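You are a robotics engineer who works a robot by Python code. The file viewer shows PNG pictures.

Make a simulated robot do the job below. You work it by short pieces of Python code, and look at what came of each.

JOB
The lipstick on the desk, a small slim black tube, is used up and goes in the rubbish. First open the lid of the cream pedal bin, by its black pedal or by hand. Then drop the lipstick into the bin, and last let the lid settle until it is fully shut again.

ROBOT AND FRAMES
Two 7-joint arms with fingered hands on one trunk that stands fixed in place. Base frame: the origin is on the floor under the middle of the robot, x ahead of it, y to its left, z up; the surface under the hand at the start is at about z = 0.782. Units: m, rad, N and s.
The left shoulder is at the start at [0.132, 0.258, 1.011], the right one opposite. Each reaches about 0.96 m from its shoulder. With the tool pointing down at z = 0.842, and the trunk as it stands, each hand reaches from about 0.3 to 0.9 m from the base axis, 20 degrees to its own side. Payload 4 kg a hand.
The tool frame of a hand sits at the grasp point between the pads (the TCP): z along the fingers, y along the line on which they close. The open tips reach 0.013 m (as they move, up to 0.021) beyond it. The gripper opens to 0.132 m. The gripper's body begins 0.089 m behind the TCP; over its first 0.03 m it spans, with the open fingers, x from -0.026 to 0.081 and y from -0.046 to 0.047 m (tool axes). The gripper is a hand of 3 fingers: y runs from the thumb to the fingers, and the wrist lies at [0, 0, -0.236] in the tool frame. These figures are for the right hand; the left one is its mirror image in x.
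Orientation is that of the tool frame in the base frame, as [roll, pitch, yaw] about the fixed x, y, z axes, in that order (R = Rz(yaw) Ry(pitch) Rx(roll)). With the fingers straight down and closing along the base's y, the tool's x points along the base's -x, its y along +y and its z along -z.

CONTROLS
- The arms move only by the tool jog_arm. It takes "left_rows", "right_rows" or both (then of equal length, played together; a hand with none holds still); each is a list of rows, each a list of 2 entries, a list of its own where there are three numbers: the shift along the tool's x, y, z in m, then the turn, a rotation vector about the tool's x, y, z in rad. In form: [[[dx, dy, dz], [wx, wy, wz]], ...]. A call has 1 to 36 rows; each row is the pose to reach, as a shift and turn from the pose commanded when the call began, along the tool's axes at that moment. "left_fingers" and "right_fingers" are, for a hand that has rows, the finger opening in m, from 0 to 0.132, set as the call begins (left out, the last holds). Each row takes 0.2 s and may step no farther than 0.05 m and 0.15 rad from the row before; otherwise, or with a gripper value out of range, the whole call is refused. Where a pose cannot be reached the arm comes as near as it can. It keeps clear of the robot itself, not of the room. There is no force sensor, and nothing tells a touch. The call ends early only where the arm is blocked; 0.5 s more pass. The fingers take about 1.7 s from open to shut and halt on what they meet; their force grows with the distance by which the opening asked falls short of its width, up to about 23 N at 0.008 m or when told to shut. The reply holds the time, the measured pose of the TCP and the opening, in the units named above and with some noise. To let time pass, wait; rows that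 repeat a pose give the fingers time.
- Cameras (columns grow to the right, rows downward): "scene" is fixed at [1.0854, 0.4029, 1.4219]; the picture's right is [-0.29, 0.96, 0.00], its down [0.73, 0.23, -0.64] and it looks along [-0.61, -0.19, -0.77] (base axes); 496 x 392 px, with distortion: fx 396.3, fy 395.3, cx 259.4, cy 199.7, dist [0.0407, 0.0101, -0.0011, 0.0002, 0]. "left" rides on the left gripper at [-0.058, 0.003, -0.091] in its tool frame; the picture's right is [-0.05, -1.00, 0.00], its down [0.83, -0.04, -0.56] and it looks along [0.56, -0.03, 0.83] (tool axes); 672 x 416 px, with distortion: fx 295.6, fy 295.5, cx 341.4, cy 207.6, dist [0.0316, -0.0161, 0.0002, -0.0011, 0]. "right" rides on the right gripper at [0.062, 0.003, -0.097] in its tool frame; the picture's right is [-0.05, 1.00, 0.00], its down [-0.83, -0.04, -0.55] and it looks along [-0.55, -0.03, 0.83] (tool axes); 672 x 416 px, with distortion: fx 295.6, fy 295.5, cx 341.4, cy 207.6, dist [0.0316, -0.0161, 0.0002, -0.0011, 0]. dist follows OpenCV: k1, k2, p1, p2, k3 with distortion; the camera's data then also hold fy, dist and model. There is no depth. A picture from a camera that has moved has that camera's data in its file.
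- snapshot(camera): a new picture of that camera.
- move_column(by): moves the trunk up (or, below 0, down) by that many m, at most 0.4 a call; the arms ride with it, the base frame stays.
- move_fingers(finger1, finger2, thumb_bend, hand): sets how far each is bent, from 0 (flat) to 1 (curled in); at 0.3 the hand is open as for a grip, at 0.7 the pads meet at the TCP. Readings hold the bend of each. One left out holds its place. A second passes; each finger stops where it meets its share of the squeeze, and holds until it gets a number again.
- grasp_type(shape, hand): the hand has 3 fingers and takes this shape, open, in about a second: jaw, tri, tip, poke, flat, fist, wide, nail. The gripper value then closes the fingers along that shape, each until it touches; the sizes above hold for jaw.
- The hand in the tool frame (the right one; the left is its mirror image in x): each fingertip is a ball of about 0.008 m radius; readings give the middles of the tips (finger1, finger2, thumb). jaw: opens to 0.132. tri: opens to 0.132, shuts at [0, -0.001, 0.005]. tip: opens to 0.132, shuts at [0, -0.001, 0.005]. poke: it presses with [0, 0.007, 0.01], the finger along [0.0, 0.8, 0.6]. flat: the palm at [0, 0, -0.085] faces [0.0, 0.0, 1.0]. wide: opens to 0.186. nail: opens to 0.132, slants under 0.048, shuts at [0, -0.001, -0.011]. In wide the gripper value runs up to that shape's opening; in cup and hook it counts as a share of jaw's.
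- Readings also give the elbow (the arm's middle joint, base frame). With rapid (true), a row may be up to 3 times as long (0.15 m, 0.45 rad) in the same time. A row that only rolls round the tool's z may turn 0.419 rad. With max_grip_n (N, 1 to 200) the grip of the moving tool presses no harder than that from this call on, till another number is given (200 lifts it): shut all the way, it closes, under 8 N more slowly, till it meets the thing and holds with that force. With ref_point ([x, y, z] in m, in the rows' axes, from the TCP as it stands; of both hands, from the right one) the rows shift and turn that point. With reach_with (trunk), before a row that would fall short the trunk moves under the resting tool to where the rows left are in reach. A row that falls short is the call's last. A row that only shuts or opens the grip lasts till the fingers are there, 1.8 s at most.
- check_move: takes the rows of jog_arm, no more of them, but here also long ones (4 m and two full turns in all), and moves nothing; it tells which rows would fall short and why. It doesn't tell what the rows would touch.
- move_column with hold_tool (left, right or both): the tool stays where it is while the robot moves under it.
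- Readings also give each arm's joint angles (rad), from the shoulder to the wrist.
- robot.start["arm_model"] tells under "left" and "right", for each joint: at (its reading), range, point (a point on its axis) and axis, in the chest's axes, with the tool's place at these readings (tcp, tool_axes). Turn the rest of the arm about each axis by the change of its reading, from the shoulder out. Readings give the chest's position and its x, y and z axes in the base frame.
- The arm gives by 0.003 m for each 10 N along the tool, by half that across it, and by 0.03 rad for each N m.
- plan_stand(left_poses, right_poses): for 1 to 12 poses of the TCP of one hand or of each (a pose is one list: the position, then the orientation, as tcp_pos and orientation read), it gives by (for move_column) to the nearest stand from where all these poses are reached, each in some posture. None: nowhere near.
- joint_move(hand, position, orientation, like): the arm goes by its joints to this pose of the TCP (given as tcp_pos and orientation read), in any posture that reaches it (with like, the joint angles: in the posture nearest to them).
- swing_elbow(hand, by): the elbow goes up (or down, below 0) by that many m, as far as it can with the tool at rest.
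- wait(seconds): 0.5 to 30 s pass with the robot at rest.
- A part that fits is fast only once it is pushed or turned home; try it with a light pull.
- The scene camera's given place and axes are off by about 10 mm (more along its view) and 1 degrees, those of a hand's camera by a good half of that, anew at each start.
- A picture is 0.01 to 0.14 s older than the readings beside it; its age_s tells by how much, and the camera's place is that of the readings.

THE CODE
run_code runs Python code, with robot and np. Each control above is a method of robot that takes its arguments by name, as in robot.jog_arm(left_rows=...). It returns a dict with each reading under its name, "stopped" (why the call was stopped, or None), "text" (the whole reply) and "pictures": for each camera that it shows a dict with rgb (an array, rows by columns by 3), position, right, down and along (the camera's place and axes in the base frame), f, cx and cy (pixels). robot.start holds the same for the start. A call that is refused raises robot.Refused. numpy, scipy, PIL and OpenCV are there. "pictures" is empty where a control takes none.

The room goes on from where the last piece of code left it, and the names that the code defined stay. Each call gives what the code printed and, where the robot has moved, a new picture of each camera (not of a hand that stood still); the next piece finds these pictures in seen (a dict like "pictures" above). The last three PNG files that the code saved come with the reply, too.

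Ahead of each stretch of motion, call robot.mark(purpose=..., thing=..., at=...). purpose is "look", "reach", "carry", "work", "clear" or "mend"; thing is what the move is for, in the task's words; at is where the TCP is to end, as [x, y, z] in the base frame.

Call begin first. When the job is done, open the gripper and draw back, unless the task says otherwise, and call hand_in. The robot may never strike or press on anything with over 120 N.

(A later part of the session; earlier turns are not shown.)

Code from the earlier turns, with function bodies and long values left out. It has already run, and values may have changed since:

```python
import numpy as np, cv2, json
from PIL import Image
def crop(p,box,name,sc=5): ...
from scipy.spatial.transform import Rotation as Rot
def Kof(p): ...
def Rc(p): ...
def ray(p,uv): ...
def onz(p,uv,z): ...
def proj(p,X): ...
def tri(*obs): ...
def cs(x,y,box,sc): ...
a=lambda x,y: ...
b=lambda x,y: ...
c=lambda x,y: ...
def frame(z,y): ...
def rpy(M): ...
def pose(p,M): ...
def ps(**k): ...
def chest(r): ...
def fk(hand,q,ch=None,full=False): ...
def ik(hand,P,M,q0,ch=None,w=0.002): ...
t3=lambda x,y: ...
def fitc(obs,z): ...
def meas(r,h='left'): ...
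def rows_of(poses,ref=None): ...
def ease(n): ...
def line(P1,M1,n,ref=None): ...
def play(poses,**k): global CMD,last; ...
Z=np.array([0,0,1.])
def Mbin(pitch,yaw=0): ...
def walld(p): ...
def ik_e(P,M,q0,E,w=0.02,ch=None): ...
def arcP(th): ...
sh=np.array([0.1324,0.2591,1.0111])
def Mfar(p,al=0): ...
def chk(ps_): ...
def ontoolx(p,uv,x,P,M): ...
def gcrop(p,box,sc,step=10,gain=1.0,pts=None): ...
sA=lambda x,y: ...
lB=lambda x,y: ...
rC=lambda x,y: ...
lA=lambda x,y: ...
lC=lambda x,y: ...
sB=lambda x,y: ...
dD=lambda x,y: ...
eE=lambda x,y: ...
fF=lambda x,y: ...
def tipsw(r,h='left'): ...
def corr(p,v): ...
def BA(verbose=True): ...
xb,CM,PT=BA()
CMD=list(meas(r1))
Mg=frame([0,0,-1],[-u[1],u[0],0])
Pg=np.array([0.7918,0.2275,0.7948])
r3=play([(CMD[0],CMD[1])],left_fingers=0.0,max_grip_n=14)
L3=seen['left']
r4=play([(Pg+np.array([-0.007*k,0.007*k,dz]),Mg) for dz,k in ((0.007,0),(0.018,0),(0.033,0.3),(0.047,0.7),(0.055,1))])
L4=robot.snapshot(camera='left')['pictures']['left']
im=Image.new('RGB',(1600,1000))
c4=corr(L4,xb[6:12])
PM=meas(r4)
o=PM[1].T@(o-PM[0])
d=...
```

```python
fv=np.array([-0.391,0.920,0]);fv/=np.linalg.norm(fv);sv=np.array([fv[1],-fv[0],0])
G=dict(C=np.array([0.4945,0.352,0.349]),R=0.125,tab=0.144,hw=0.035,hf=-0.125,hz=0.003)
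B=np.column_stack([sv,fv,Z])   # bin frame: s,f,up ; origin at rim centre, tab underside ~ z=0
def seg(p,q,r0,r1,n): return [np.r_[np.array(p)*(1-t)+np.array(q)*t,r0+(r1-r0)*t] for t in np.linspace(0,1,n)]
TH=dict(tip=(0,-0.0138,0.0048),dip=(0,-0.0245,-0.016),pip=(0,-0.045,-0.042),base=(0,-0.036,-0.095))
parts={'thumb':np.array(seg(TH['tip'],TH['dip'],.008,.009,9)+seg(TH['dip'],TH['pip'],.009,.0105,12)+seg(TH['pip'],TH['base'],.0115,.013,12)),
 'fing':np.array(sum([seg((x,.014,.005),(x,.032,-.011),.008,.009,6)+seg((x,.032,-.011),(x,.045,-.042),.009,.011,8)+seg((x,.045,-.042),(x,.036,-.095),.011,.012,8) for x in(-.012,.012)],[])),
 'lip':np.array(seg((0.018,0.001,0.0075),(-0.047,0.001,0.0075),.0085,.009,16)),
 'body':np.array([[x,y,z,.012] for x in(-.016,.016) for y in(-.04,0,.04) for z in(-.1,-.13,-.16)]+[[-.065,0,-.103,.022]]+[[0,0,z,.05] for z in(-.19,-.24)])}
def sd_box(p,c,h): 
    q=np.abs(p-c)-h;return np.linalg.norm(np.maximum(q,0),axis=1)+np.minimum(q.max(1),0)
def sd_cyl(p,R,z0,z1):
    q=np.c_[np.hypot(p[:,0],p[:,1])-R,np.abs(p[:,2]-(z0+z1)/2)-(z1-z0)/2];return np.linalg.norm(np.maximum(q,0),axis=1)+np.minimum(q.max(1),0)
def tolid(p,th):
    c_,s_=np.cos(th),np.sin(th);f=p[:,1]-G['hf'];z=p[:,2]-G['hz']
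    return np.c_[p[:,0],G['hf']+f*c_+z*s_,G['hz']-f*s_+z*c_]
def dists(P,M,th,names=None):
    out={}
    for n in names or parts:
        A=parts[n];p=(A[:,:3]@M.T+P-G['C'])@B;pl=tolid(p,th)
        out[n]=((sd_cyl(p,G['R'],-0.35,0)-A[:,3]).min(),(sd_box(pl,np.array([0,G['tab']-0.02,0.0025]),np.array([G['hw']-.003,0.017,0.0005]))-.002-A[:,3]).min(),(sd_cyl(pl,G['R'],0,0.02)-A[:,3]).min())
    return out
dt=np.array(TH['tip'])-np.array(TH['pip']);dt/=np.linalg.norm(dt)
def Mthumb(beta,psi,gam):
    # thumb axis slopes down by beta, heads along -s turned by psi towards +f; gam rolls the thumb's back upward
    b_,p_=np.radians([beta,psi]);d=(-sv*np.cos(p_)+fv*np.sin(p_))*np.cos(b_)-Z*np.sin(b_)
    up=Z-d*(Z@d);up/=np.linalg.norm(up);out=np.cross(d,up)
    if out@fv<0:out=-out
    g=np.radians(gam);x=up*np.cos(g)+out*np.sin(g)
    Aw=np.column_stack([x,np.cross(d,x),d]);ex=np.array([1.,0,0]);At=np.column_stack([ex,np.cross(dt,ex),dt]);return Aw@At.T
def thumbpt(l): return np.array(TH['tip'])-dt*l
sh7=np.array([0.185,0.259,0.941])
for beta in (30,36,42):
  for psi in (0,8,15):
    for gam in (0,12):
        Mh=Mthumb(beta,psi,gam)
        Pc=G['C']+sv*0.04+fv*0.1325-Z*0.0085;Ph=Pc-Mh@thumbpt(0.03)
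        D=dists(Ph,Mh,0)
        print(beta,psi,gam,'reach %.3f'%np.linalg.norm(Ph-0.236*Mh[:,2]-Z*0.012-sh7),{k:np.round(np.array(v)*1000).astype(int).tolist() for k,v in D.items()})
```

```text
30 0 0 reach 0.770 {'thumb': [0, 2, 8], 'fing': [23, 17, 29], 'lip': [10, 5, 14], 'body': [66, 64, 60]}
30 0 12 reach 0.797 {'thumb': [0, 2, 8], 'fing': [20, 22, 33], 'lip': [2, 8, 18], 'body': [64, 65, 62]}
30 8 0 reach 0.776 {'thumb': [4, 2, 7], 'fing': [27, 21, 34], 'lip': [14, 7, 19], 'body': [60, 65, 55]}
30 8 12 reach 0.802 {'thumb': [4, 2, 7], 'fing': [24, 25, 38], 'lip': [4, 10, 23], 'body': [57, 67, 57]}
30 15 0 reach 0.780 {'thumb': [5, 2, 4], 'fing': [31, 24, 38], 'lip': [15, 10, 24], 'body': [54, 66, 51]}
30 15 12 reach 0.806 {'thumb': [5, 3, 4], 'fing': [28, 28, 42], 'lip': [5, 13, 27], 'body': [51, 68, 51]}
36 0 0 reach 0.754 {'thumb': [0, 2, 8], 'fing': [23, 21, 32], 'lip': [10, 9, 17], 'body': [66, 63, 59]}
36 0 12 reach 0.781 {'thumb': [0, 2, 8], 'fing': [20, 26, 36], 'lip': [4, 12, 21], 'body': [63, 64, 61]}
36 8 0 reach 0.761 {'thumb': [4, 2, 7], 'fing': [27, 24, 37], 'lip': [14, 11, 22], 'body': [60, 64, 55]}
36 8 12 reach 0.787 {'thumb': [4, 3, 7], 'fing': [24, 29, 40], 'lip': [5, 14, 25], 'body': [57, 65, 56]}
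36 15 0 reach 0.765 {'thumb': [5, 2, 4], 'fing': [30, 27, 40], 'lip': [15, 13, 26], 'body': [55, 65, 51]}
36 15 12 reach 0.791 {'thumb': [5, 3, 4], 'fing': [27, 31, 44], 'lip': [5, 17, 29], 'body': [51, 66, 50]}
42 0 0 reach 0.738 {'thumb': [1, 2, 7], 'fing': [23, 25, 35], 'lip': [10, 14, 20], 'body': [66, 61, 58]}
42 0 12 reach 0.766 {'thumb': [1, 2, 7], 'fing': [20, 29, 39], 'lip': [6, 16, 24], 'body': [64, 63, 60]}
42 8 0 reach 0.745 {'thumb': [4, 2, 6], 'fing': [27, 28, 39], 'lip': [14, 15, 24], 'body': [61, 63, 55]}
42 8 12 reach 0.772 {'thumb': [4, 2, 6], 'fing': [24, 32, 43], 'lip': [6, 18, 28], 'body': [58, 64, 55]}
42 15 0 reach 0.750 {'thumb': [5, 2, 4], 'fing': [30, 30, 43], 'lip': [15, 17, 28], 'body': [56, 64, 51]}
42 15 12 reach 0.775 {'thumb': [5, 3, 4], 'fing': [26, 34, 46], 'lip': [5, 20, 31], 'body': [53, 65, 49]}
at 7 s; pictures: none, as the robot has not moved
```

```python
sh7=np.array([0.187,0.259,0.936])
for beta in (30,36,42,48):
  for psi in (-5,5,12):
    for gam in (-10,-20,-30):
        Mh=Mthumb(beta,psi,gam)
        Pc=G['C']+sv*0.04+fv*0.1325-Z*0.0085;Ph=Pc-Mh@thumbpt(0.03)
        D=dists(Ph,Mh,0);re=np.linalg.norm(Ph-0.236*Mh[:,2]-Z*0.008-sh7)
        if 0.675<re<0.72:print(beta,psi,gam,'reach %.3f'%re,'pitch %.0f'%np.degrees(np.arcsin(-Mh[2,2])),{k:np.round(np.array(v)*1000).astype(int).tolist() for k,v in D.items()})
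```

```text
30 -5 -20 reach 0.710 pitch 35 {'thumb': [-2, 1, 8], 'fing': [13, 7, 18], 'lip': [-1, 2, 5], 'body': [68, 62, 57]}
30 -5 -30 reach 0.685 pitch 41 {'thumb': [-2, 1, 7], 'fing': [9, 3, 13], 'lip': [-4, 2, 3], 'body': [66, 61, 54]}
30 5 -20 reach 0.719 pitch 35 {'thumb': [3, 1, 7], 'fing': [21, 11, 25], 'lip': [7, 2, 10], 'body': [64, 63, 52]}
30 5 -30 reach 0.694 pitch 41 {'thumb': [3, 1, 7], 'fing': [18, 7, 21], 'lip': [3, 2, 7], 'body': [63, 62, 50]}
30 12 -30 reach 0.699 pitch 41 {'thumb': [6, 1, 6], 'fing': [24, 11, 26], 'lip': [9, 2, 12], 'body': [60, 63, 46]}
36 -5 -10 reach 0.718 pitch 35 {'thumb': [-2, 1, 8], 'fing': [16, 16, 25], 'lip': [3, 8, 11], 'body': [69, 61, 59]}
36 -5 -20 reach 0.693 pitch 40 {'thumb': [-2, 1, 8], 'fing': [13, 12, 21], 'lip': [-1, 7, 9], 'body': [68, 61, 56]}
36 5 -20 reach 0.702 pitch 40 {'thumb': [3, 1, 7], 'fing': [21, 15, 27], 'lip': [7, 7, 13], 'body': [65, 62, 52]}
36 5 -30 reach 0.677 pitch 46 {'thumb': [3, 1, 7], 'fing': [18, 12, 23], 'lip': [3, 7, 11], 'body': [64, 61, 50]}
36 12 -20 reach 0.708 pitch 40 {'thumb': [5, 1, 5], 'fing': [27, 19, 32], 'lip': [12, 8, 17], 'body': [61, 63, 50]}
36 12 -30 reach 0.683 pitch 46 {'thumb': [5, 1, 5], 'fing': [24, 15, 28], 'lip': [9, 7, 15], 'body': [62, 62, 47]}
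42 -5 -10 reach 0.701 pitch 39 {'thumb': [-1, 1, 7], 'fing': [16, 20, 28], 'lip': [3, 13, 15], 'body': [70, 60, 58]}
42 -5 -20 reach 0.676 pitch 44 {'thumb': [-1, 1, 7], 'fing': [13, 17, 25], 'lip': [-1, 12, 13], 'body': [69, 59, 55]}
42 5 -10 reach 0.711 pitch 39 {'thumb': [3, 2, 7], 'fing': [24, 23, 34], 'lip': [10, 13, 20], 'body': [65, 61, 55]}
42 5 -20 reach 0.686 pitch 44 {'thumb': [3, 1, 7], 'fing': [21, 20, 30], 'lip': [7, 12, 17], 'body': [66, 61, 53]}
42 12 -10 reach 0.717 pitch 39 {'thumb': [5, 2, 5], 'fing': [29, 26, 38], 'lip': [15, 14, 23], 'body': [61, 62, 52]}
42 12 -20 reach 0.692 pitch 44 {'thumb': [5, 1, 5], 'fing': [26, 22, 34], 'lip': [12, 12, 20], 'body': [63, 62, 50]}
48 -5 -10 reach 0.685 pitch 43 {'thumb': [-1, 1, 7], 'fing': [16, 25, 32], 'lip': [3, 17, 19], 'body': [70, 59, 57]}
48 5 -10 reach 0.696 pitch 43 {'thumb': [3, 1, 6], 'fing': [24, 27, 37], 'lip': [10, 17, 23], 'body': [66, 60, 55]}
48 12 -10 reach 0.702 pitch 43 {'thumb': [5, 2, 4], 'fing': [28, 29, 40], 'lip': [15, 18, 26], 'body': [62, 61, 53]}
48 12 -20 reach 0.677 pitch 48 {'thumb': [5, 1, 4], 'fing': [26, 26, 37], 'lip': [12, 17, 23], 'body': [64, 60, 51]}
at 7 s; pictures: none, as the robot has not moved
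```

```python
from scipy.interpolate import CubicSpline
Mh=Mthumb(42,10,-20)
Pc=G['C']+sv*0.04+fv*0.1325-Z*0.0085;Ph=Pc-Mh@thumbpt(0.03)
Ppre2=Ph+fv*0.028+sv*0.012+Z*0.035
print('hook',Ph,'pre',Ppre2,Mh,dists(Ppre2,Mh,0),sep='\n')
def spline(W,M1,n,rot=(0,1),ref=None):
    P,M=ref if ref else CMD;W=np.array([P]+list(W));t=np.r_[0,np.cumsum(np.linalg.norm(np.diff(W,axis=0),axis=1))];t/=t[-1]
    cs_=CubicSpline(t,W,bc_type='natural');rv=Rot.from_matrix(M.T@M1).as_rotvec();x=np.arange(1,n+1)/n;uu=0.75*(3*x**2-2*x**3)+0.25*x
    def sm(v): v=np.clip((v-rot[0])/(rot[1]-rot[0]),0,1);return 0.5*v+0.5*(3*v*v-2*v**3)
    return [(cs_(v),M@Rot.from_rotvec(rv*sm(v)).as_matrix()) for v in uu]
def deskd(p):
    p=np.atleast_2d(p);e=-0.64*(p[:,0]-0.3636)+0.768*(p[:,1]+0.0355)+0.004;h=p[:,2]-0.784
    return np.where((e>0)&(h>0),np.hypot(e,h),np.maximum(e,h))
allp=np.vstack(list(parts.values()))
Ptop=Ppre2+Z*0.07
carry=spline([[0.70,0.36,0.835],[0.56,0.50,0.68],Ptop],Mh,18,rot=(0.1,1))
qq=np.array(r4['left_joint angles'])
prev=CMD[0]
for p,m in carry:
    qq,e=ik('left',p,m,qq);el=fk('left',qq,full=True)[2][3]
    print(p.round(3),'step %.3f'%np.linalg.norm(p-prev),'desk %.3f'%(deskd(allp[:,:3]@m.T+p)-allp[:,3]).min(),qq.round(2),'%.4f'%e,el.round(2),'wall %.2f'%walld(el));prev=p
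print(chk(carry))
print('floor things',onz(CM['R'],(575,168),0),onz(CM['R'],(605,148),0),onz(CM['R'],(575,168),0.3),onz(CM['R'],(672,260),0.4))
```

```text
hook
[0.449  0.4962 0.3216]
pre
[0.4491 0.5266 0.3566]
[[-0.5355 -0.7634 -0.3613]
 [-0.4749  0.6259 -0.6186]
 [ 0.6983 -0.1597 -0.6977]]
{'thumb': (np.float64(0.03458228975150538), np.float64(0.01362115750014501), np.float64(0.03409461810091869)), 'fing': (np.float64(0.05394005875856769), np.float64(0.03544746494456073), np.float64(0.05308988741807775)), 'lip': (np.float64(0.041070210415575424), np.float64(0.022681862651821174), np.float64(0.03882525607297214)), 'body': (np.float64(0.10839335468999638), np.float64(0.10308491766085133), np.float64(0.09704763710976928))}
[0.777 0.247 0.85 ] step 0.014 desk 0.049 [ 2.07  0.53 -1.59  0.87 -1.52  1.67 -0.44] 0.0000 [0.44 0.4  1.05] wall 0.43
[0.765 0.266 0.849] step 0.023 desk 0.049 [ 2.07  0.6  -1.59  0.95 -1.52  1.67 -0.43] 0.0000 [0.43 0.42 1.05] wall 0.41
[0.748 0.291 0.848] step 0.030 desk 0.049 [ 2.07  0.69 -1.59  1.04 -1.52  1.67 -0.43] 0.0000 [0.41 0.45 1.05] wall 0.39
[0.728 0.321 0.845] step 0.036 desk 0.056 [ 2.07  0.79 -1.58  1.12 -1.5   1.68 -0.45] 0.0000 [0.39 0.48 1.04] wall 0.36
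[0.705 0.354 0.837] step 0.041 desk 0.078 [ 2.05  0.9  -1.58  1.19 -1.48  1.68 -0.49] 0.0000 [0.37 0.51 1.03] wall 0.33
[0.679 0.387 0.822] step 0.045 desk 0.105 [ 2.02  1.01 -1.57  1.24 -1.44  1.67 -0.54] 0.0000 [0.34 0.53 1.03] wall 0.29
[0.65  0.42  0.799] step 0.049 desk 0.129 [ 1.97  1.11 -1.58  1.28 -1.39  1.65 -0.61] 0.0000 [0.31 0.55 1.01] wall 0.26
[0.621 0.45  0.768] step 0.052 desk 0.162 [ 1.91  1.2  -1.59  1.28 -1.33  1.62 -0.7 ] 0.0000 [0.28 0.56 1.  ] wall 0.23
[0.592 0.476 0.73 ] step 0.054 desk 0.199 [ 1.83  1.27 -1.62  1.26 -1.26  1.59 -0.8 ] 0.0000 [0.26 0.57 0.99] wall 0.21
[0.565 0.496 0.689] step 0.053 desk 0.233 [ 1.74  1.3  -1.65  1.22 -1.18  1.55 -0.91] 0.0000 [0.25 0.58 0.98] wall 0.20
[0.541 0.511 0.646] step 0.051 desk 0.261 [ 1.65  1.3  -1.68  1.14 -1.09  1.52 -1.02] 0.0000 [0.25 0.58 0.97] wall 0.19
[0.52  0.519 0.603] step 0.049 desk 0.282 [ 1.55  1.27 -1.71  1.05 -1.    1.5  -1.14] 0.0000 [0.25 0.57 0.96] wall 0.20
[0.502 0.524 0.562] step 0.046 desk 0.298 [ 1.44  1.22 -1.73  0.94 -0.91  1.49 -1.24] 0.0000 [0.26 0.57 0.94] wall 0.21
[0.486 0.526 0.523] step 0.042 desk 0.311 [ 1.35  1.15 -1.74  0.82 -0.84  1.5  -1.34] 0.0000 [0.27 0.56 0.91] wall 0.22
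[0.473 0.527 0.489] step 0.036 desk 0.321 [ 1.26  1.07 -1.74  0.69 -0.77  1.52 -1.42] 0.0000 [0.28 0.54 0.89] wall 0.23
[0.462 0.527 0.461] step 0.030 desk 0.328 [ 1.19  0.98 -1.75  0.54 -0.72  1.55 -1.5 ] 0.0000 [0.28 0.52 0.86] wall 0.24
[0.454 0.527 0.44 ] step 0.023 desk 0.333 [ 1.14  0.89 -1.75  0.39 -0.67  1.59 -1.57] 0.0000 [0.29 0.5  0.83] wall 0.25
[0.449 0.527 0.427] step 0.014 desk 0.336 [ 1.1   0.81 -1.77  0.23 -0.64  1.63 -1.62] 0.0001 [0.3  0.48 0.81] wall 0.27
every row is in reach
floor things [1.0212 0.963  0.    ] [0.9379 1.0491 0.    ] [0.8623 0.7146 0.3   ] [1.1703 1.077  0.4   ]
at 7 s; pictures: scene
```

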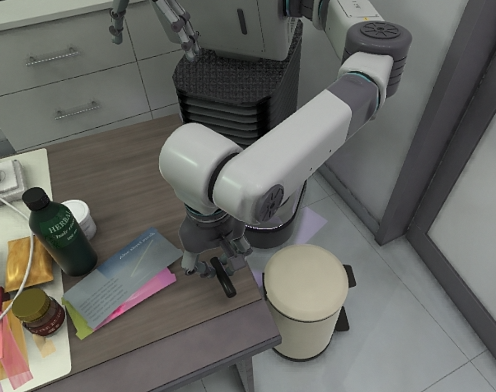

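```python
Ptop=Ppre2+Z*0.10
carry=spline([[0.705,0.365,0.835],[0.57,0.505,0.68],Ptop],Mh,20,rot=(0.08,0.9))
print(max(np.linalg.norm(carry[i+1][0]-carry[i][0]) for i in range(len(carry)-1)),min((deskd(allp[:,:3]@m.T+p)-allp[:,3]).min() for p,m in carry))
t=chk(carry);print(t)
if t.startswith('every'):
    robot.mark(purpose='reach',thing='lid of the pedal bin',at=[float(v) for v in Ph])
    r5=play(carry)
    L5=robot.snapshot(camera='left')['pictures']['left']
    if r5['stopped'] is None and r5['left_gripper_width']>0.011:
        r6=robot.move_column(by=-0.07);print(r6['text'])
```

```text
0.04669855591011077 0.04858232992244109
every row is in reach
stopped None t 12.3 P [0.4509 0.526  0.4541] err [ 0.0018 -0.0006 -0.0025] rot err [-0.0018 -0.003   0.0003]
w 0.0133 elbow [0.2751, 0.5255, 0.8529] q [1.131, 0.99, -1.655, 0.543, -0.759, 1.566, -1.51] chest [0.1001, 0.0021, 1.0261]
time_s: 13.8
left_tcp_pos: [0.4497, 0.5264, 0.3858]
left_orientation: [-2.903, -0.772, -2.427]
left_gripper_width: 0.0133
left_shape: jaw
left_bend: [0.67, 0.67, 0.66]
left_fingertips: [[-0.012, 0.0143, 0.005], [0.012, 0.0132, 0.0039], [-0.0001, -0.0138, 0.0048]]
left_joint angles: [0.997, 1.187, -1.185, 0.862, -0.986, 1.545, -1.396]
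left_elbow: [0.2534, 0.5634, 0.7836]
right_tcp_pos: [0.4873, 0.019, 0.9718]
right_orientation: [3.138, 0.003, 3.139]
right_gripper_width: 0.1319
right_shape: jaw
right_bend: [0.3, 0.3, 0.3]
right_fingertips: [[0.0119, 0.0745, 0.0054], [-0.0111, 0.0737, 0.0051], [-0.0001, -0.0751, 0.0038]]
right_joint angles: [2.494, 0.279, -1.241, 1.588, -1.155, 1.97, 3.03]
right_elbow: [0.4772, -0.3206, 1.0539]
trunk travel left (down, up): [-0.005, 0.457]
chest position: [0.144, 0.0016, 0.9326]
chest axes: [[0.861, -0.0011, -0.5086], [0.0, 1.0, -0.0021], [0.5086, 0.0018, 0.861]]
at 14 s; pictures: scene, right, left
```

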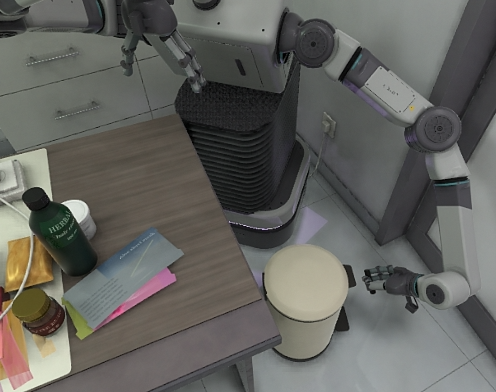

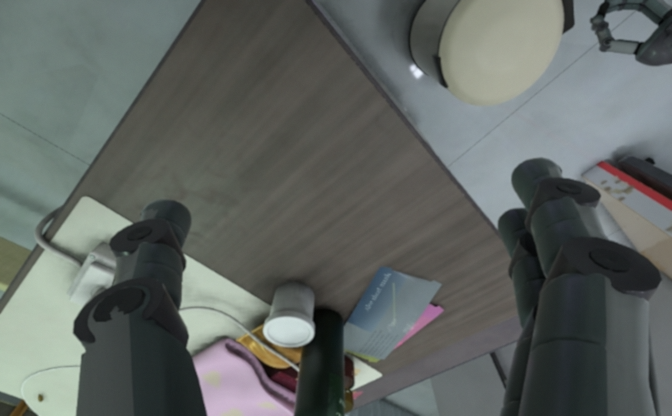

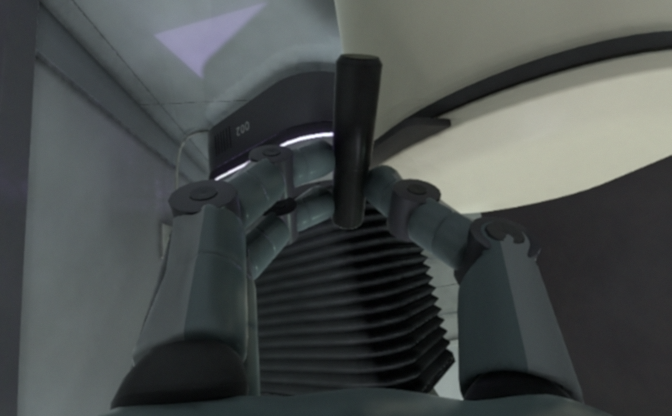

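```python
L6=seen['left'];S6=seen['scene'];R6=seen['right']
def binpts(th=0):
    an=np.radians(np.arange(0,360,4));rim=np.c_[G['R']*np.cos(an),G['R']*np.sin(an),0*an]
    tab=np.array([[x,G['tab'],0.005] for x in np.linspace(-G['hw'],G['hw'],8)]+[[sg*G['hw'],f,0.005] for sg in(1,-1) for f in np.linspace(0.122,G['tab'],5)])
    lid=np.vstack([tab,rim+[0,0,0.004]]) if th else tab
    return np.vstack([rim,tolid(lid,-th)])@B.T+G['C']
def front(p,X): return X[((X-p['position'])@p['along'])/np.linalg.norm(X-p['position'],axis=1)>0.55]
c5=corr(L5,xb[6:12]);c6=corr(L6,xb[6:12])
gcrop(L5,(300,0,672,230),4,gain=1.7,pts=proj(c5,front(c5,binpts()))).save('a.png')
gcrop(L6,(300,0,672,230),4,gain=1.7,pts=proj(c6,front(c6,binpts()))).save('b.png')
gcrop(S6,(300,230,450,340),9,gain=1.5,pts=np.vstack([proj(CM['S'],binpts()),proj(CM['S'],tipsw(r6)[0])])).save('c.png')
```

```text
at 14 s; pictures: a.png, b.png, c.png
```

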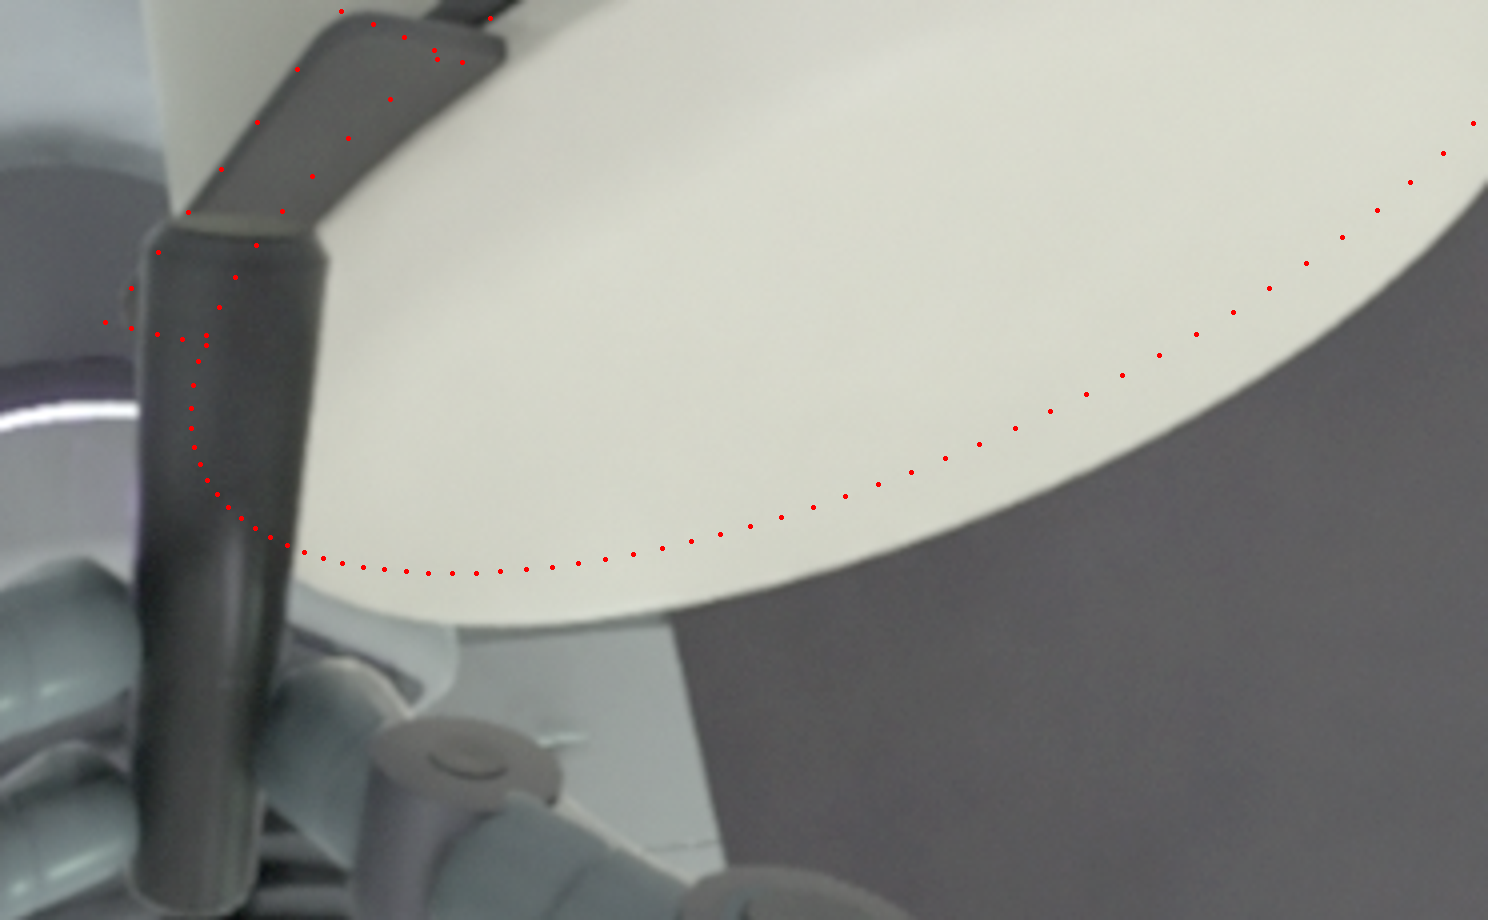

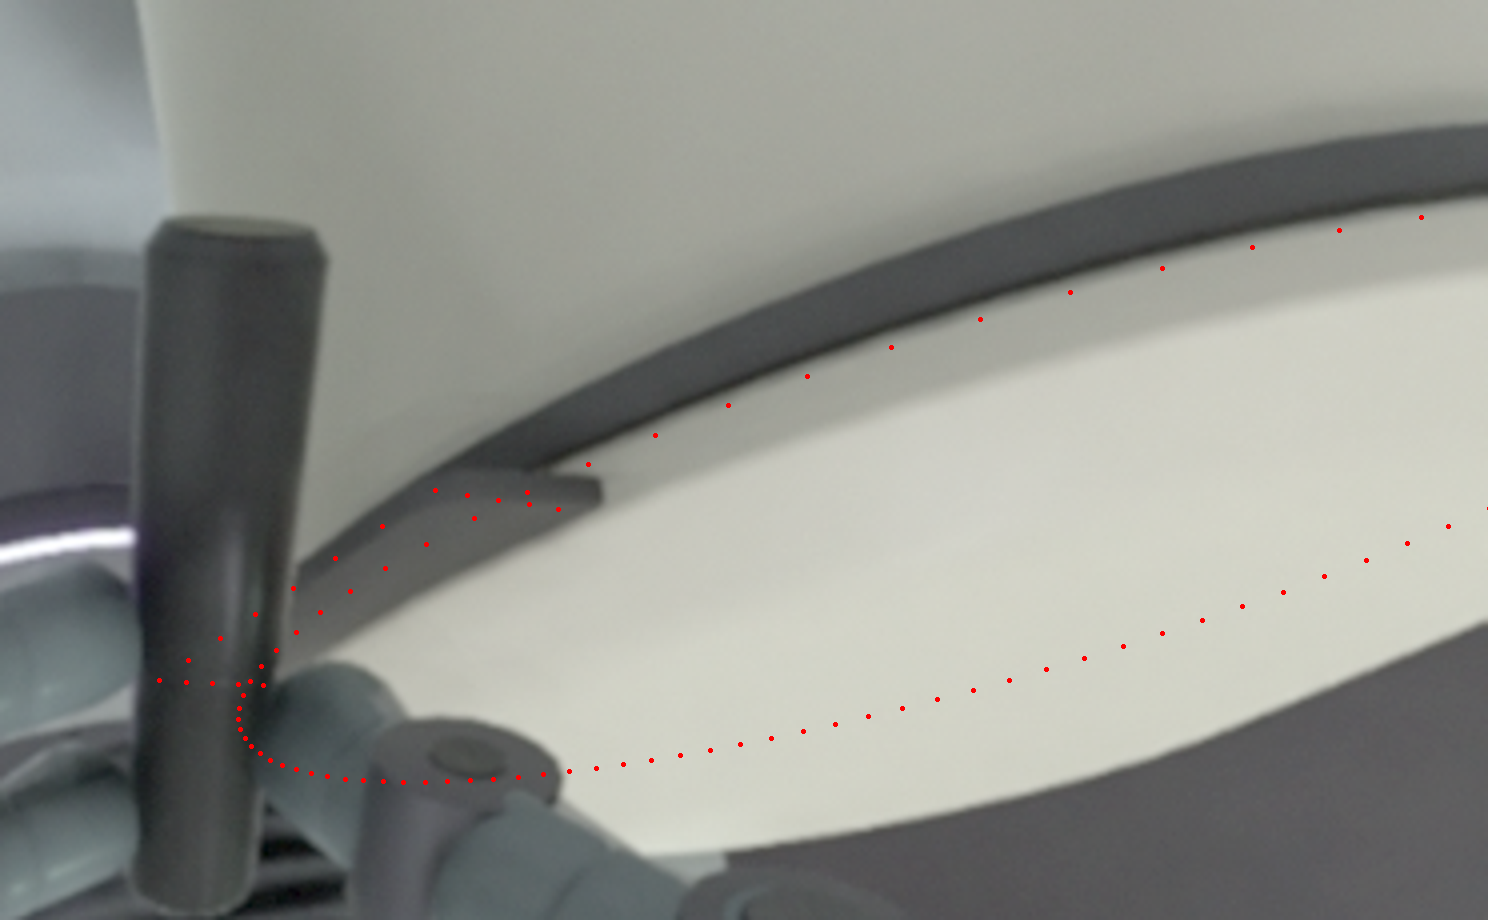

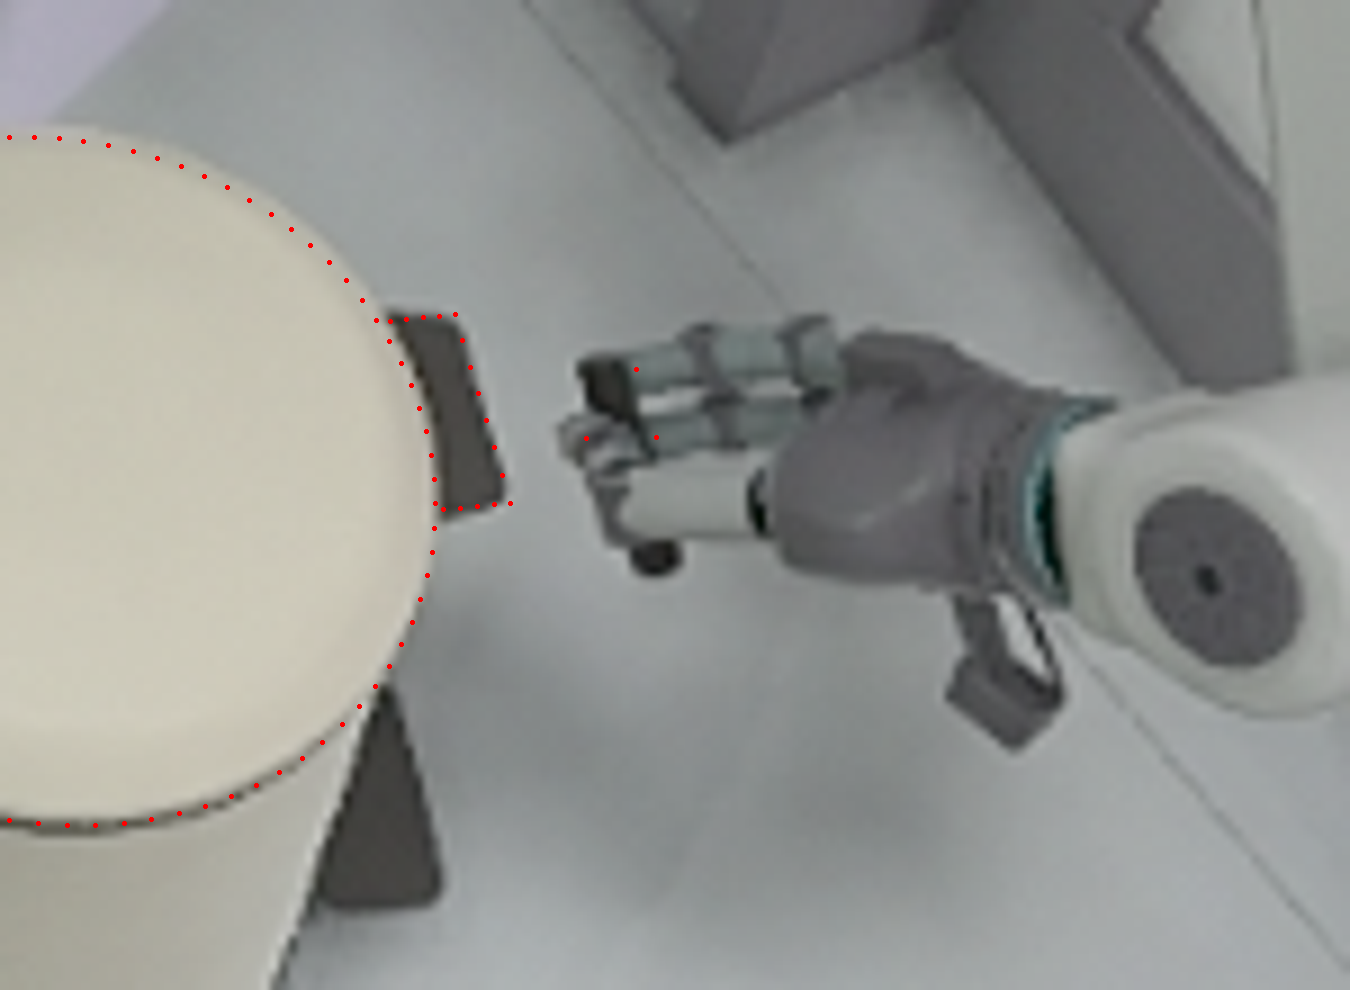

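```python
k4=lambda x,y:cs(x,y,(300,0),4);k9=lambda x,y:cs(x,y,(300,230),9)
tob=lambda X:(np.array(X)-G['C'])@B
X,e=tri((c5,np.array(k4(506,58))),(c6,np.array(k4(602,507))),(CM['S'],np.array(k9(443,519))));print('root top',tob(X),e)
X,e=tri((c5,np.array(k4(503,37))),(c6,np.array(k4(600,480))));print('root bottom',tob(X),e)
X,e=tri((c5,np.array(k4(506,58))),(c6,np.array(k4(602,507))));print('root top 2',tob(X),e)
for z in (0.350,0.354):
    print(z,[tob(onz(c5,k4(*uv),z)) for uv in [(190,210),(260,115),(320,38),(360,16),(420,22)]])
    print('  ',[tob(onz(c6,k4(*uv),z)) for uv in [(310,590),(370,540),(420,505),(470,492),(540,498)]])
for cam,uvs in((c6,[(138,10),(160,120),(176,205)]),(c5,[(142,10),(172,205)])):
  for uv in uvs:
    o,d=ray(cam,k4(*uv));o=tob(o);d=d@B;t=-(o[:2]@d[:2])/(d[:2]@d[:2]);pt=o+t*d;print('wall',pt,np.hypot(*pt[:2]))
for z in (0.345,0.348,0.351):
    print(z,[round(float(np.hypot(*tob(onz(c6,k4(*uv),z))[:2])),4) for uv in [(560,462),(720,392),(900,325),(1100,263),(1300,220),(1480,197)]],np.hypot(*tob(onz(c5,k4(490,20),z))[:2]))
```

```text
root top [0.04   0.1199 0.0077] [array([-0.9, -0.7]), array([0.3, 1.2]), array([-0.1,  0.1])]
root bottom [0.0381 0.1164 0.0018] [array([-0.1,  0. ]), array([ 0.1, -0. ])]
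root top 2 [0.0384 0.1173 0.0058] [array([-0.4,  0.2]), array([ 0.4, -0.1])]
0.35 [array([-0.0086,  0.1409,  0.001 ]), array([0.0127, 0.1412, 0.001 ]), array([0.0273, 0.141 , 0.001 ]), array([0.0324, 0.1378, 0.001 ]), array([0.0349, 0.1291, 0.001 ])]
   [array([-0.0033,  0.1339,  0.001 ]), array([0.014 , 0.1361, 0.001 ]), array([0.0248, 0.1362, 0.001 ]), array([0.0296, 0.1317, 0.001 ]), array([0.0307, 0.1196, 0.001 ])]
0.354 [array([-0.0044,  0.144 ,  0.005 ]), array([0.0162, 0.1443, 0.005 ]), array([0.0304, 0.1441, 0.005 ]), array([0.0354, 0.1411, 0.005 ]), array([0.0378, 0.1326, 0.005 ])]
   [array([0.0048, 0.1408, 0.005 ]), array([0.0211, 0.1428, 0.005 ]), array([0.0312, 0.143 , 0.005 ]), array([0.0357, 0.1387, 0.005 ]), array([0.0368, 0.1273, 0.005 ])]
wall [-0.0722  0.0981 -0.1832] 0.12181914014575011
wall [-0.072   0.097  -0.1525] 0.12082224395461809
wall [-0.0719  0.0965 -0.1294] 0.12030468488029107
wall [-0.0718  0.0981 -0.1138] 0.12157015937137867
wall [-0.0718  0.0981 -0.0599] 0.12155750531376076
0.345 [0.1205, 0.1207, 0.1211, 0.1218, 0.1213, 0.1211] 0.12032740706760367
0.348 [0.1269, 0.1274, 0.1278, 0.128, 0.1269, 0.1257] 0.12364123788011391
0.351 [0.1334, 0.1341, 0.1344, 0.1343, 0.1326, 0.1307] 0.12696489252788662
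at 14 s; pictures: none, as the robot has not moved
```

```python
G.update(R=0.1225,hw=0.0375,tab=0.144)
CH=chest(r6);CMD=list(meas(r6))
Pc=G['C']+sv*0.042+fv*0.1315-Z*0.0085;Ph=Pc-Mh@thumbpt(0.031)
Pin=Ph-Z*0.006
hook=spline([Ph+fv*0.024+sv*0.012+Z*0.018,Ph+fv*0.011+sv*0.007-Z*0.001,Pin],Mh,7)
for p,m in hook: print(tob(p),{k:np.round(np.array(v)*1000).astype(int).tolist() for k,v in dists(p,m,0).items()})
t=chk(hook);print(t)
if t.startswith('every'):
    robot.mark(purpose='reach',thing='lid of the pedal bin',at=[float(v) for v in Pin])
    r7=play(hook)
    print(tob(meas(r7)[0]),{k:np.round(np.array(v)*1000).astype(int).tolist() for k,v in dists(*meas(r7),0).items()})
    L7=robot.snapshot(camera='left')['pictures']['left'];c7=corr(L7,xb[6:12])
    gcrop(L7,(280,30,600,330),4,gain=1.7,pts=proj(c7,front(c7,binpts()))).save('a.png')
    S7=robot.snapshot(camera='scene')['pictures']['scene'];gcrop(S7,(300,230,450,340),9,gain=1.5).save('b.png')
```

```text
[0.0274 0.1783 0.0302] {'thumb': [45, 25, 37], 'fing': [63, 42, 57], 'lip': [52, 29, 44], 'body': [126, 117, 113]}
[0.0281 0.1784 0.018 ] {'thumb': [40, 17, 37], 'fing': [59, 38, 56], 'lip': [47, 26, 42], 'body': [118, 109, 106]}
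[0.0283 0.177  0.0026] {'thumb': [36, 12, 35], 'fing': [54, 34, 54], 'lip': [41, 20, 40], 'body': [108, 99, 96]}
[ 0.0274  0.1723 -0.0134] {'thumb': [31, 9, 32], 'fing': [49, 31, 50], 'lip': [35, 16, 36], 'body': [95, 84, 82]}
[ 0.0244  0.1639 -0.0263] {'thumb': [22, 7, 24], 'fing': [41, 30, 46], 'lip': [27, 16, 31], 'body': [79, 70, 67]}
[ 0.0193  0.1549 -0.0322] {'thumb': [12, 6, 14], 'fing': [32, 28, 42], 'lip': [18, 18, 28], 'body': [68, 60, 55]}
[ 0.0158  0.1496 -0.0341] {'thumb': [6, 5, 8], 'fing': [27, 27, 39], 'lip': [12, 19, 25], 'body': [62, 55, 49]}
every row is in reach
stopped None t 16.3 P [0.4521 0.4952 0.3099] err [ 0.0016 -0.0007 -0.005 ] rot err [0.0023 0.0033 0.0013]
w 0.0134 elbow [0.2768, 0.5273, 0.7299] q [0.991, 0.99, -1.21, 0.654, -1.021, 1.496, -1.447] chest [0.1455, 0.0015, 0.9324]
[ 0.017   0.1484 -0.0391] {'thumb': [5, 10, 7], 'fing': [25, 31, 41], 'lip': [11, 23, 29], 'body': [58, 53, 46]}
at 16 s; pictures: scene, right, left, a.png, b.png
```

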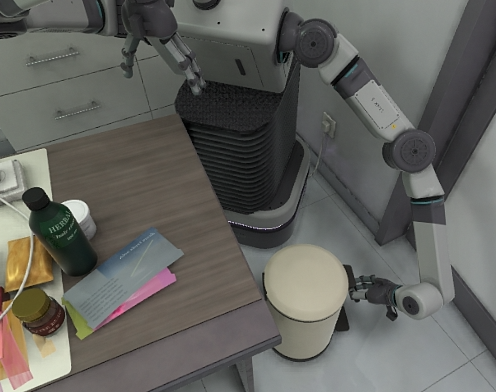

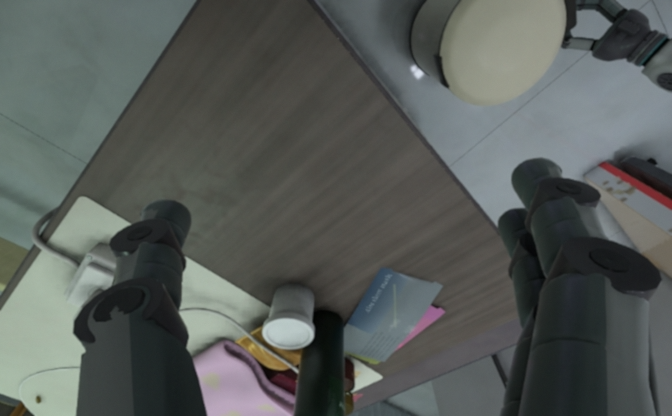

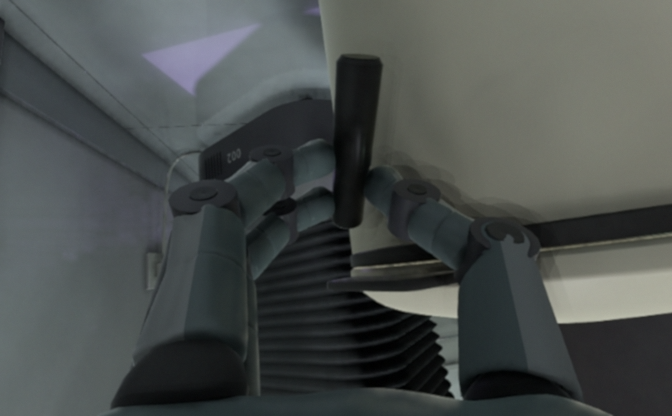

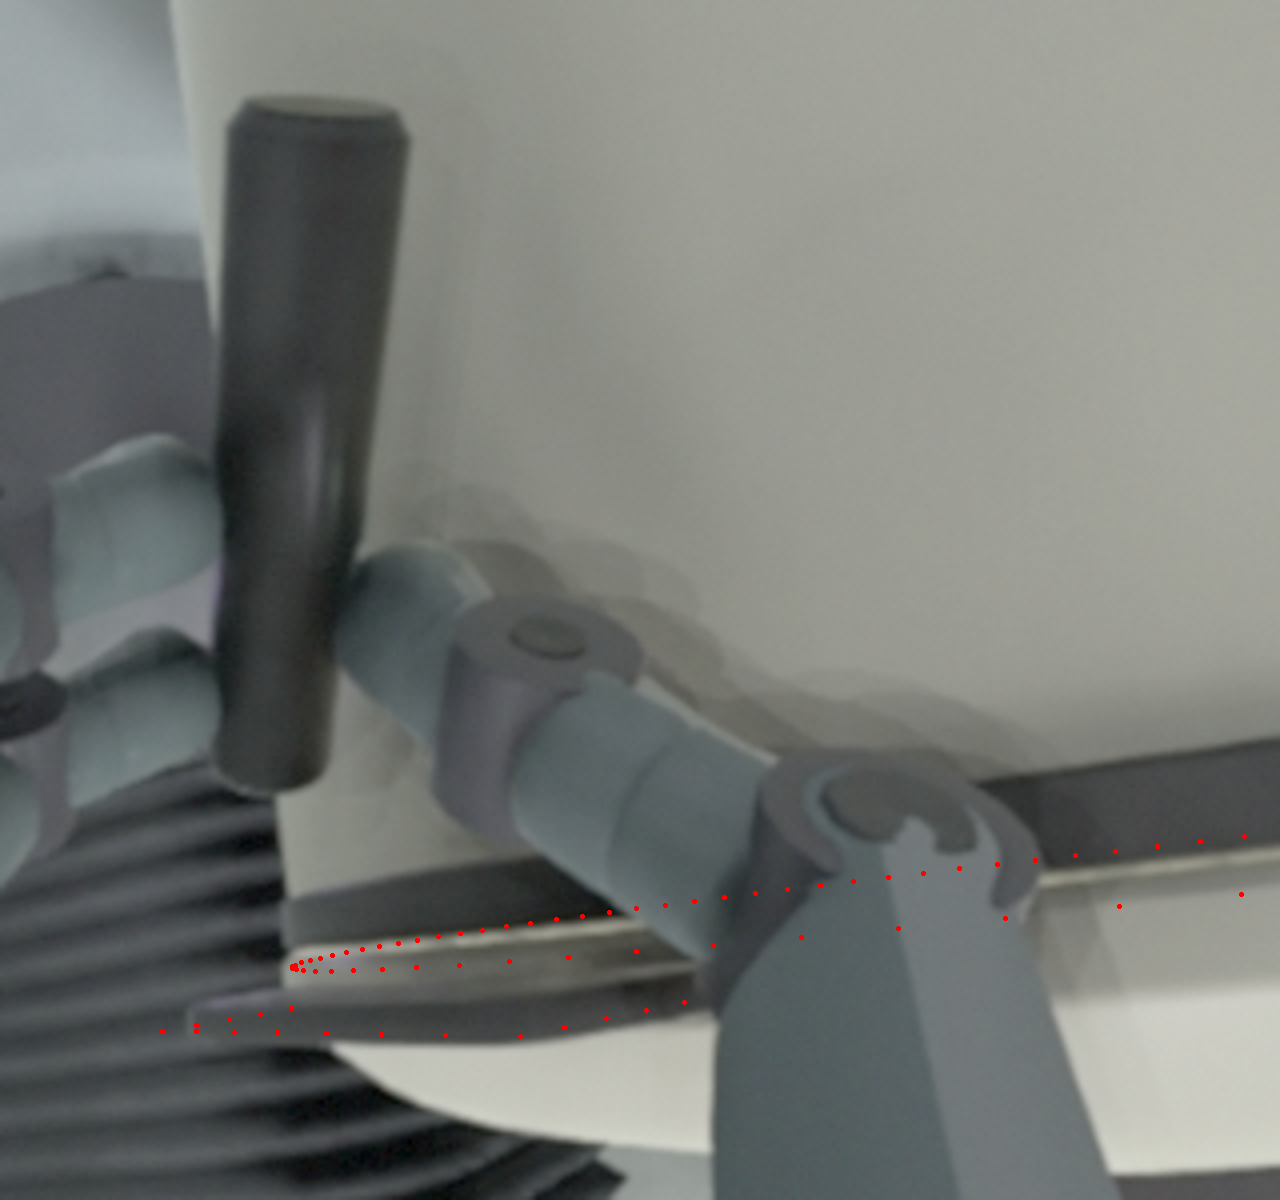

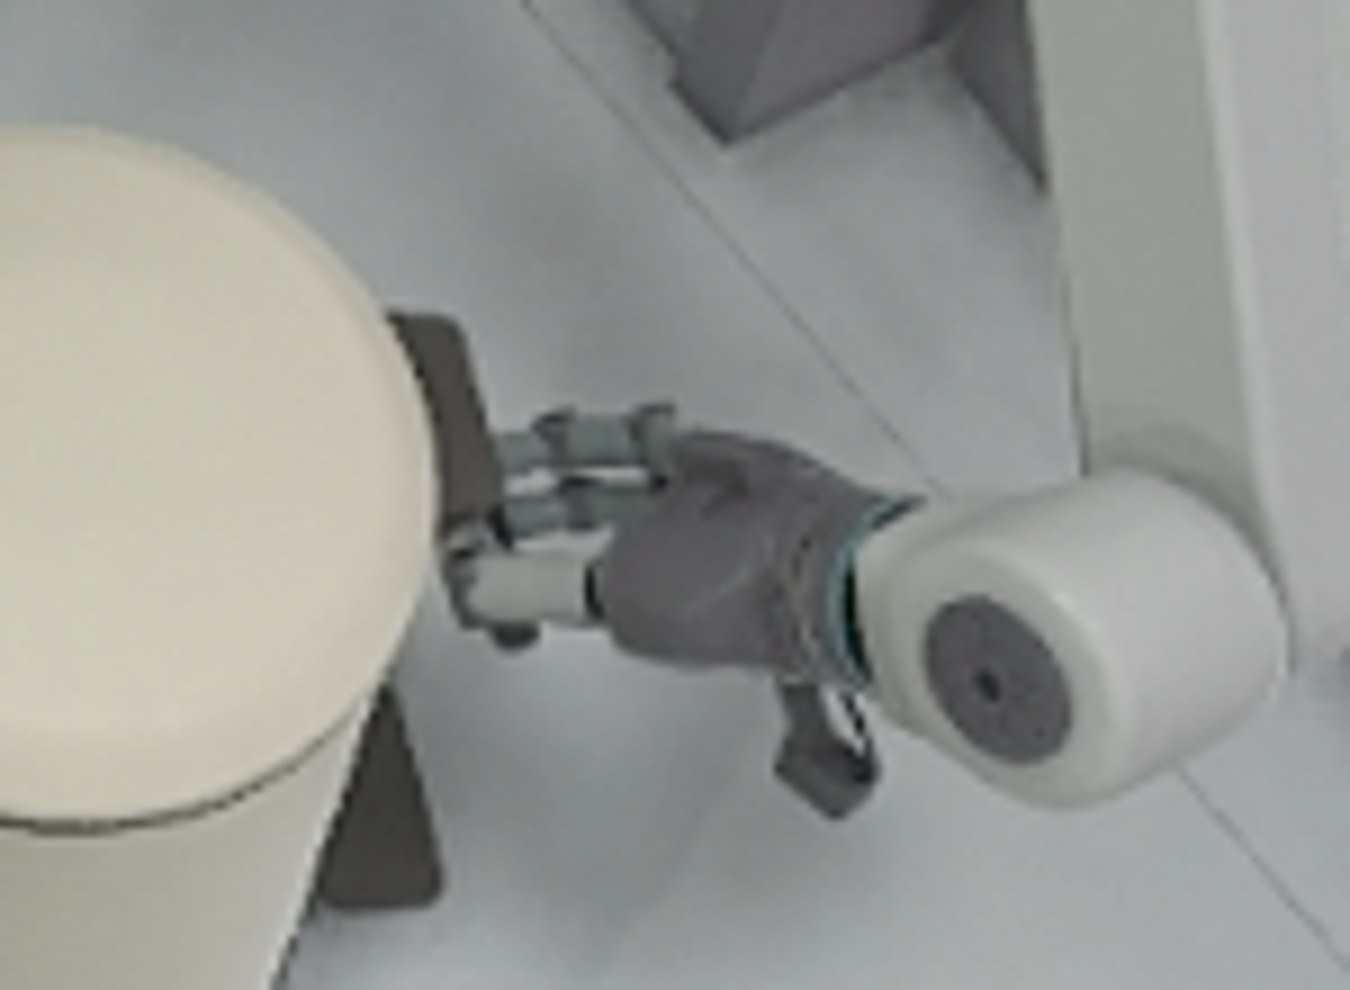

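```python
CMD=list(meas(r7));CH=chest(r7)
G['C']=np.array([0.4945,0.352,0.350])
def fromlid(p,th): return tolid(np.atleast_2d(p),-th)[0]
def arcpose(deg,Mq=None,l=0.031):
    Mq=Mh if Mq is None else Mq
    th=np.radians(deg);k=np.clip((deg-6)/20,0,1);k2=np.clip((deg-25)/40,0,1)
    pc=np.array([0.042-0.012*k2,0.131-0.003*k,-0.010])
    Pw=G['C']+B@fromlid(pc,th)-Mq@thumbpt(l);n=B@np.array([0,-np.sin(th),np.cos(th)])
    for _ in range(8):
        D=dists(Pw,Mq,th,['thumb'])['thumb'];Pw=Pw+n*min(D[1:])
    return Pw,Mq
def lidangle(P,M,th0):
    # lid falls from a bit above th0 until it meets the hand
    th=th0+np.radians(6)
    while th>0:
        D=dists(P,M,th,['thumb','fing','lip']);m={k:min(v[1:]) for k,v in D.items()};k=min(m,key=m.get)
        if m[k]<0.0003:return th,k,m
        th-=max(np.radians(0.1),m[k]/0.3)
    return 0,None,m
qq=np.array(r7['left_joint angles'])
ARC={}
for dg in (0,3,6,10,15,20,30,40,50,60,65,70,75):
    p,m=arcpose(dg);ARC[dg]=p;qq,e=ik('left',p,m,qq);el=fk('left',qq,full=True)[2][3]
    print(dg,tob(p).round(3),{k:np.round(np.array(v)*1000).astype(int).tolist() for k,v in dists(p,m,np.radians(dg)).items()},qq.round(2),el.round(2),'%.2f'%walld(el))
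G0=dict(G)
for hf,hz in ((-0.115,0.003),(-0.135,0.003),(-0.125,-0.008),(-0.125,0.012)):
    G.update(hf=hf,hz=hz)
    print(hf,hz,[(dg,round(float(np.degrees(x[0])),1),x[1],round(x[2]['lip']*1000)) for dg in (20,40,60,70) for x in [lidangle(ARC[dg],Mh,np.radians(dg))]])
G.update(G0)
```

```text
0 [ 0.016  0.149 -0.027] {'thumb': [6, 0, 7], 'fing': [26, 20, 34], 'lip': [12, 11, 20], 'body': [66, 61, 53]} [ 0.99  1.01 -1.21  0.68 -1.02  1.5  -1.44] [0.28 0.53 0.73] 0.23
3 [ 0.016  0.149 -0.013] {'thumb': [6, 0, 8], 'fing': [26, 21, 34], 'lip': [12, 12, 20], 'body': [74, 61, 55]} [ 0.99  1.05 -1.2   0.75 -1.02  1.5  -1.41] [0.27 0.54 0.75] 0.22
6 [0.016 0.149 0.   ] {'thumb': [6, 0, 8], 'fing': [26, 22, 34], 'lip': [13, 12, 19], 'body': [82, 60, 56]} [ 0.99  1.09 -1.19  0.81 -1.01  1.5  -1.38] [0.26 0.55 0.76] 0.22
10 [0.016 0.146 0.018] {'thumb': [12, 0, 8], 'fing': [29, 22, 33], 'lip': [16, 13, 19], 'body': [94, 60, 58]} [ 0.98  1.14 -1.18  0.89 -1.01  1.49 -1.34] [0.26 0.56 0.77] 0.21
15 [0.016 0.142 0.04 ] {'thumb': [31, 0, 7], 'fing': [34, 23, 32], 'lip': [21, 13, 18], 'body': [107, 59, 60]} [ 0.98  1.2  -1.17  0.98 -1.    1.49 -1.29] [0.25 0.56 0.78] 0.20
20 [0.016 0.135 0.061] {'thumb': [52, 0, 7], 'fing': [46, 24, 32], 'lip': [27, 14, 17], 'body': [115, 59, 62]} [ 0.99  1.25 -1.16  1.07 -0.99  1.49 -1.25] [0.25 0.57 0.8 ] 0.19
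30 [0.014 0.117 0.101] {'thumb': [92, 0, 6], 'fing': [79, 27, 32], 'lip': [54, 16, 17], 'body': [134, 57, 66]} [ 1.01  1.33 -1.14  1.21 -0.98  1.49 -1.16] [0.24 0.58 0.82] 0.18
40 [0.011 0.095 0.136] {'thumb': [127, 0, 7], 'fing': [114, 31, 34], 'lip': [89, 19, 19], 'body': [155, 54, 69]} [ 1.03  1.38 -1.12  1.34 -0.97  1.49 -1.07] [0.23 0.59 0.84] 0.18
50 [0.008 0.067 0.168] {'thumb': [158, 0, 8], 'fing': [146, 34, 35], 'lip': [120, 20, 21], 'body': [177, 53, 71]} [ 1.06  1.41 -1.1   1.45 -0.98  1.49 -0.97] [0.23 0.59 0.85] 0.17
60 [0.005 0.034 0.194] {'thumb': [185, 0, 9], 'fing': [172, 36, 36], 'lip': [147, 21, 21], 'body': [200, 53, 71]} [ 1.1   1.41 -1.08  1.53 -0.98  1.49 -0.86] [0.23 0.59 0.85] 0.18
65 [0.004 0.015 0.206] {'thumb': [197, 0, 9], 'fing': [184, 36, 36], 'lip': [158, 21, 21], 'body': [210, 54, 71]} [ 1.12  1.4  -1.06  1.57 -0.99  1.49 -0.8 ] [0.23 0.59 0.85] 0.18
70 [ 0.004 -0.006  0.216] {'thumb': [207, 0, 8], 'fing': [194, 34, 34], 'lip': [169, 19, 19], 'body': [220, 55, 71]} [ 1.15  1.37 -1.05  1.59 -1.01  1.49 -0.74] [0.24 0.59 0.85] 0.19
75 [ 0.004 -0.027  0.224] {'thumb': [215, 0, 7], 'fing': [202, 33, 33], 'lip': [177, 18, 18], 'body': [228, 56, 72]} [ 1.17  1.34 -1.05  1.61 -1.02  1.49 -0.68] [0.25 0.58 0.84] 0.20
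-0.115 0.003 [(20, 20.9, 'thumb', 14), (40, 41.5, 'thumb', 18), (60, 62.0, 'thumb', 21), (70, 72.1, 'thumb', 19)]
-0.135 0.003 [(20, 19.3, 'thumb', 14), (40, 38.6, 'thumb', 19), (60, 58.2, 'thumb', 22), (70, 68.0, 'thumb', 20)]
-0.125 -0.008 [(20, 19.9, 'thumb', 14), (40, 39.4, 'thumb', 19), (60, 58.7, 'thumb', 21), (70, 68.2, 'thumb', 19)]
-0.125 0.012 [(20, 20.1, 'thumb', 14), (40, 40.5, 'thumb', 19), (60, 61.1, 'thumb', 21), (70, 71.4, 'thumb', 19)]
at 16 s; pictures: none, as the robot has not moved
```

```python
p0=ARC[0]
lift=[(CMD[0]*0.45+p0*0.55,Mh),(p0+Z*0.002,Mh)]+[arcpose(d) for d in (2.5,5,8,11.5,15,18.5,22,25)]
t=chk(lift);print(t)
if t.startswith('every'):
    robot.mark(purpose='work',thing='lid of the pedal bin',at=[float(v) for v in ARC[70]])
    r8=play(lift);print(r8['left_fingertips'],walld(r8['left_elbow']))
    L8=robot.snapshot(camera='left')['pictures']['left'];c8=corr(L8,xb[6:12])
    gcrop(L8,(280,30,600,330),4,gain=1.7,pts=proj(c8,front(c8,binpts(np.radians(25))))).save('a.png')
    S8=robot.snapshot(camera='scene')['pictures']['scene'];gcrop(S8,(250,210,450,375),7,gain=1.5,pts=proj(CM['S'],binpts(np.radians(25)))).save('b.png')
```

```text
every row is in reach
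stopped None t 18.9 P [0.4591 0.4759 0.4341] err [-0.0004  0.0013  0.0022] rot err [0.0004 0.0043 0.002 ]
w 0.0133 elbow [0.2335, 0.5812, 0.8176] q [0.976, 1.314, -1.127, 1.175, -0.986, 1.485, -1.192] chest [0.1455, 0.0018, 0.9324]
[[-0.012, 0.0143, 0.005], [0.012, 0.0132, 0.0039], [-0.0001, -0.0138, 0.0048]] 0.17940202087629895
at 19 s; pictures: scene, left, a.png, b.png
```

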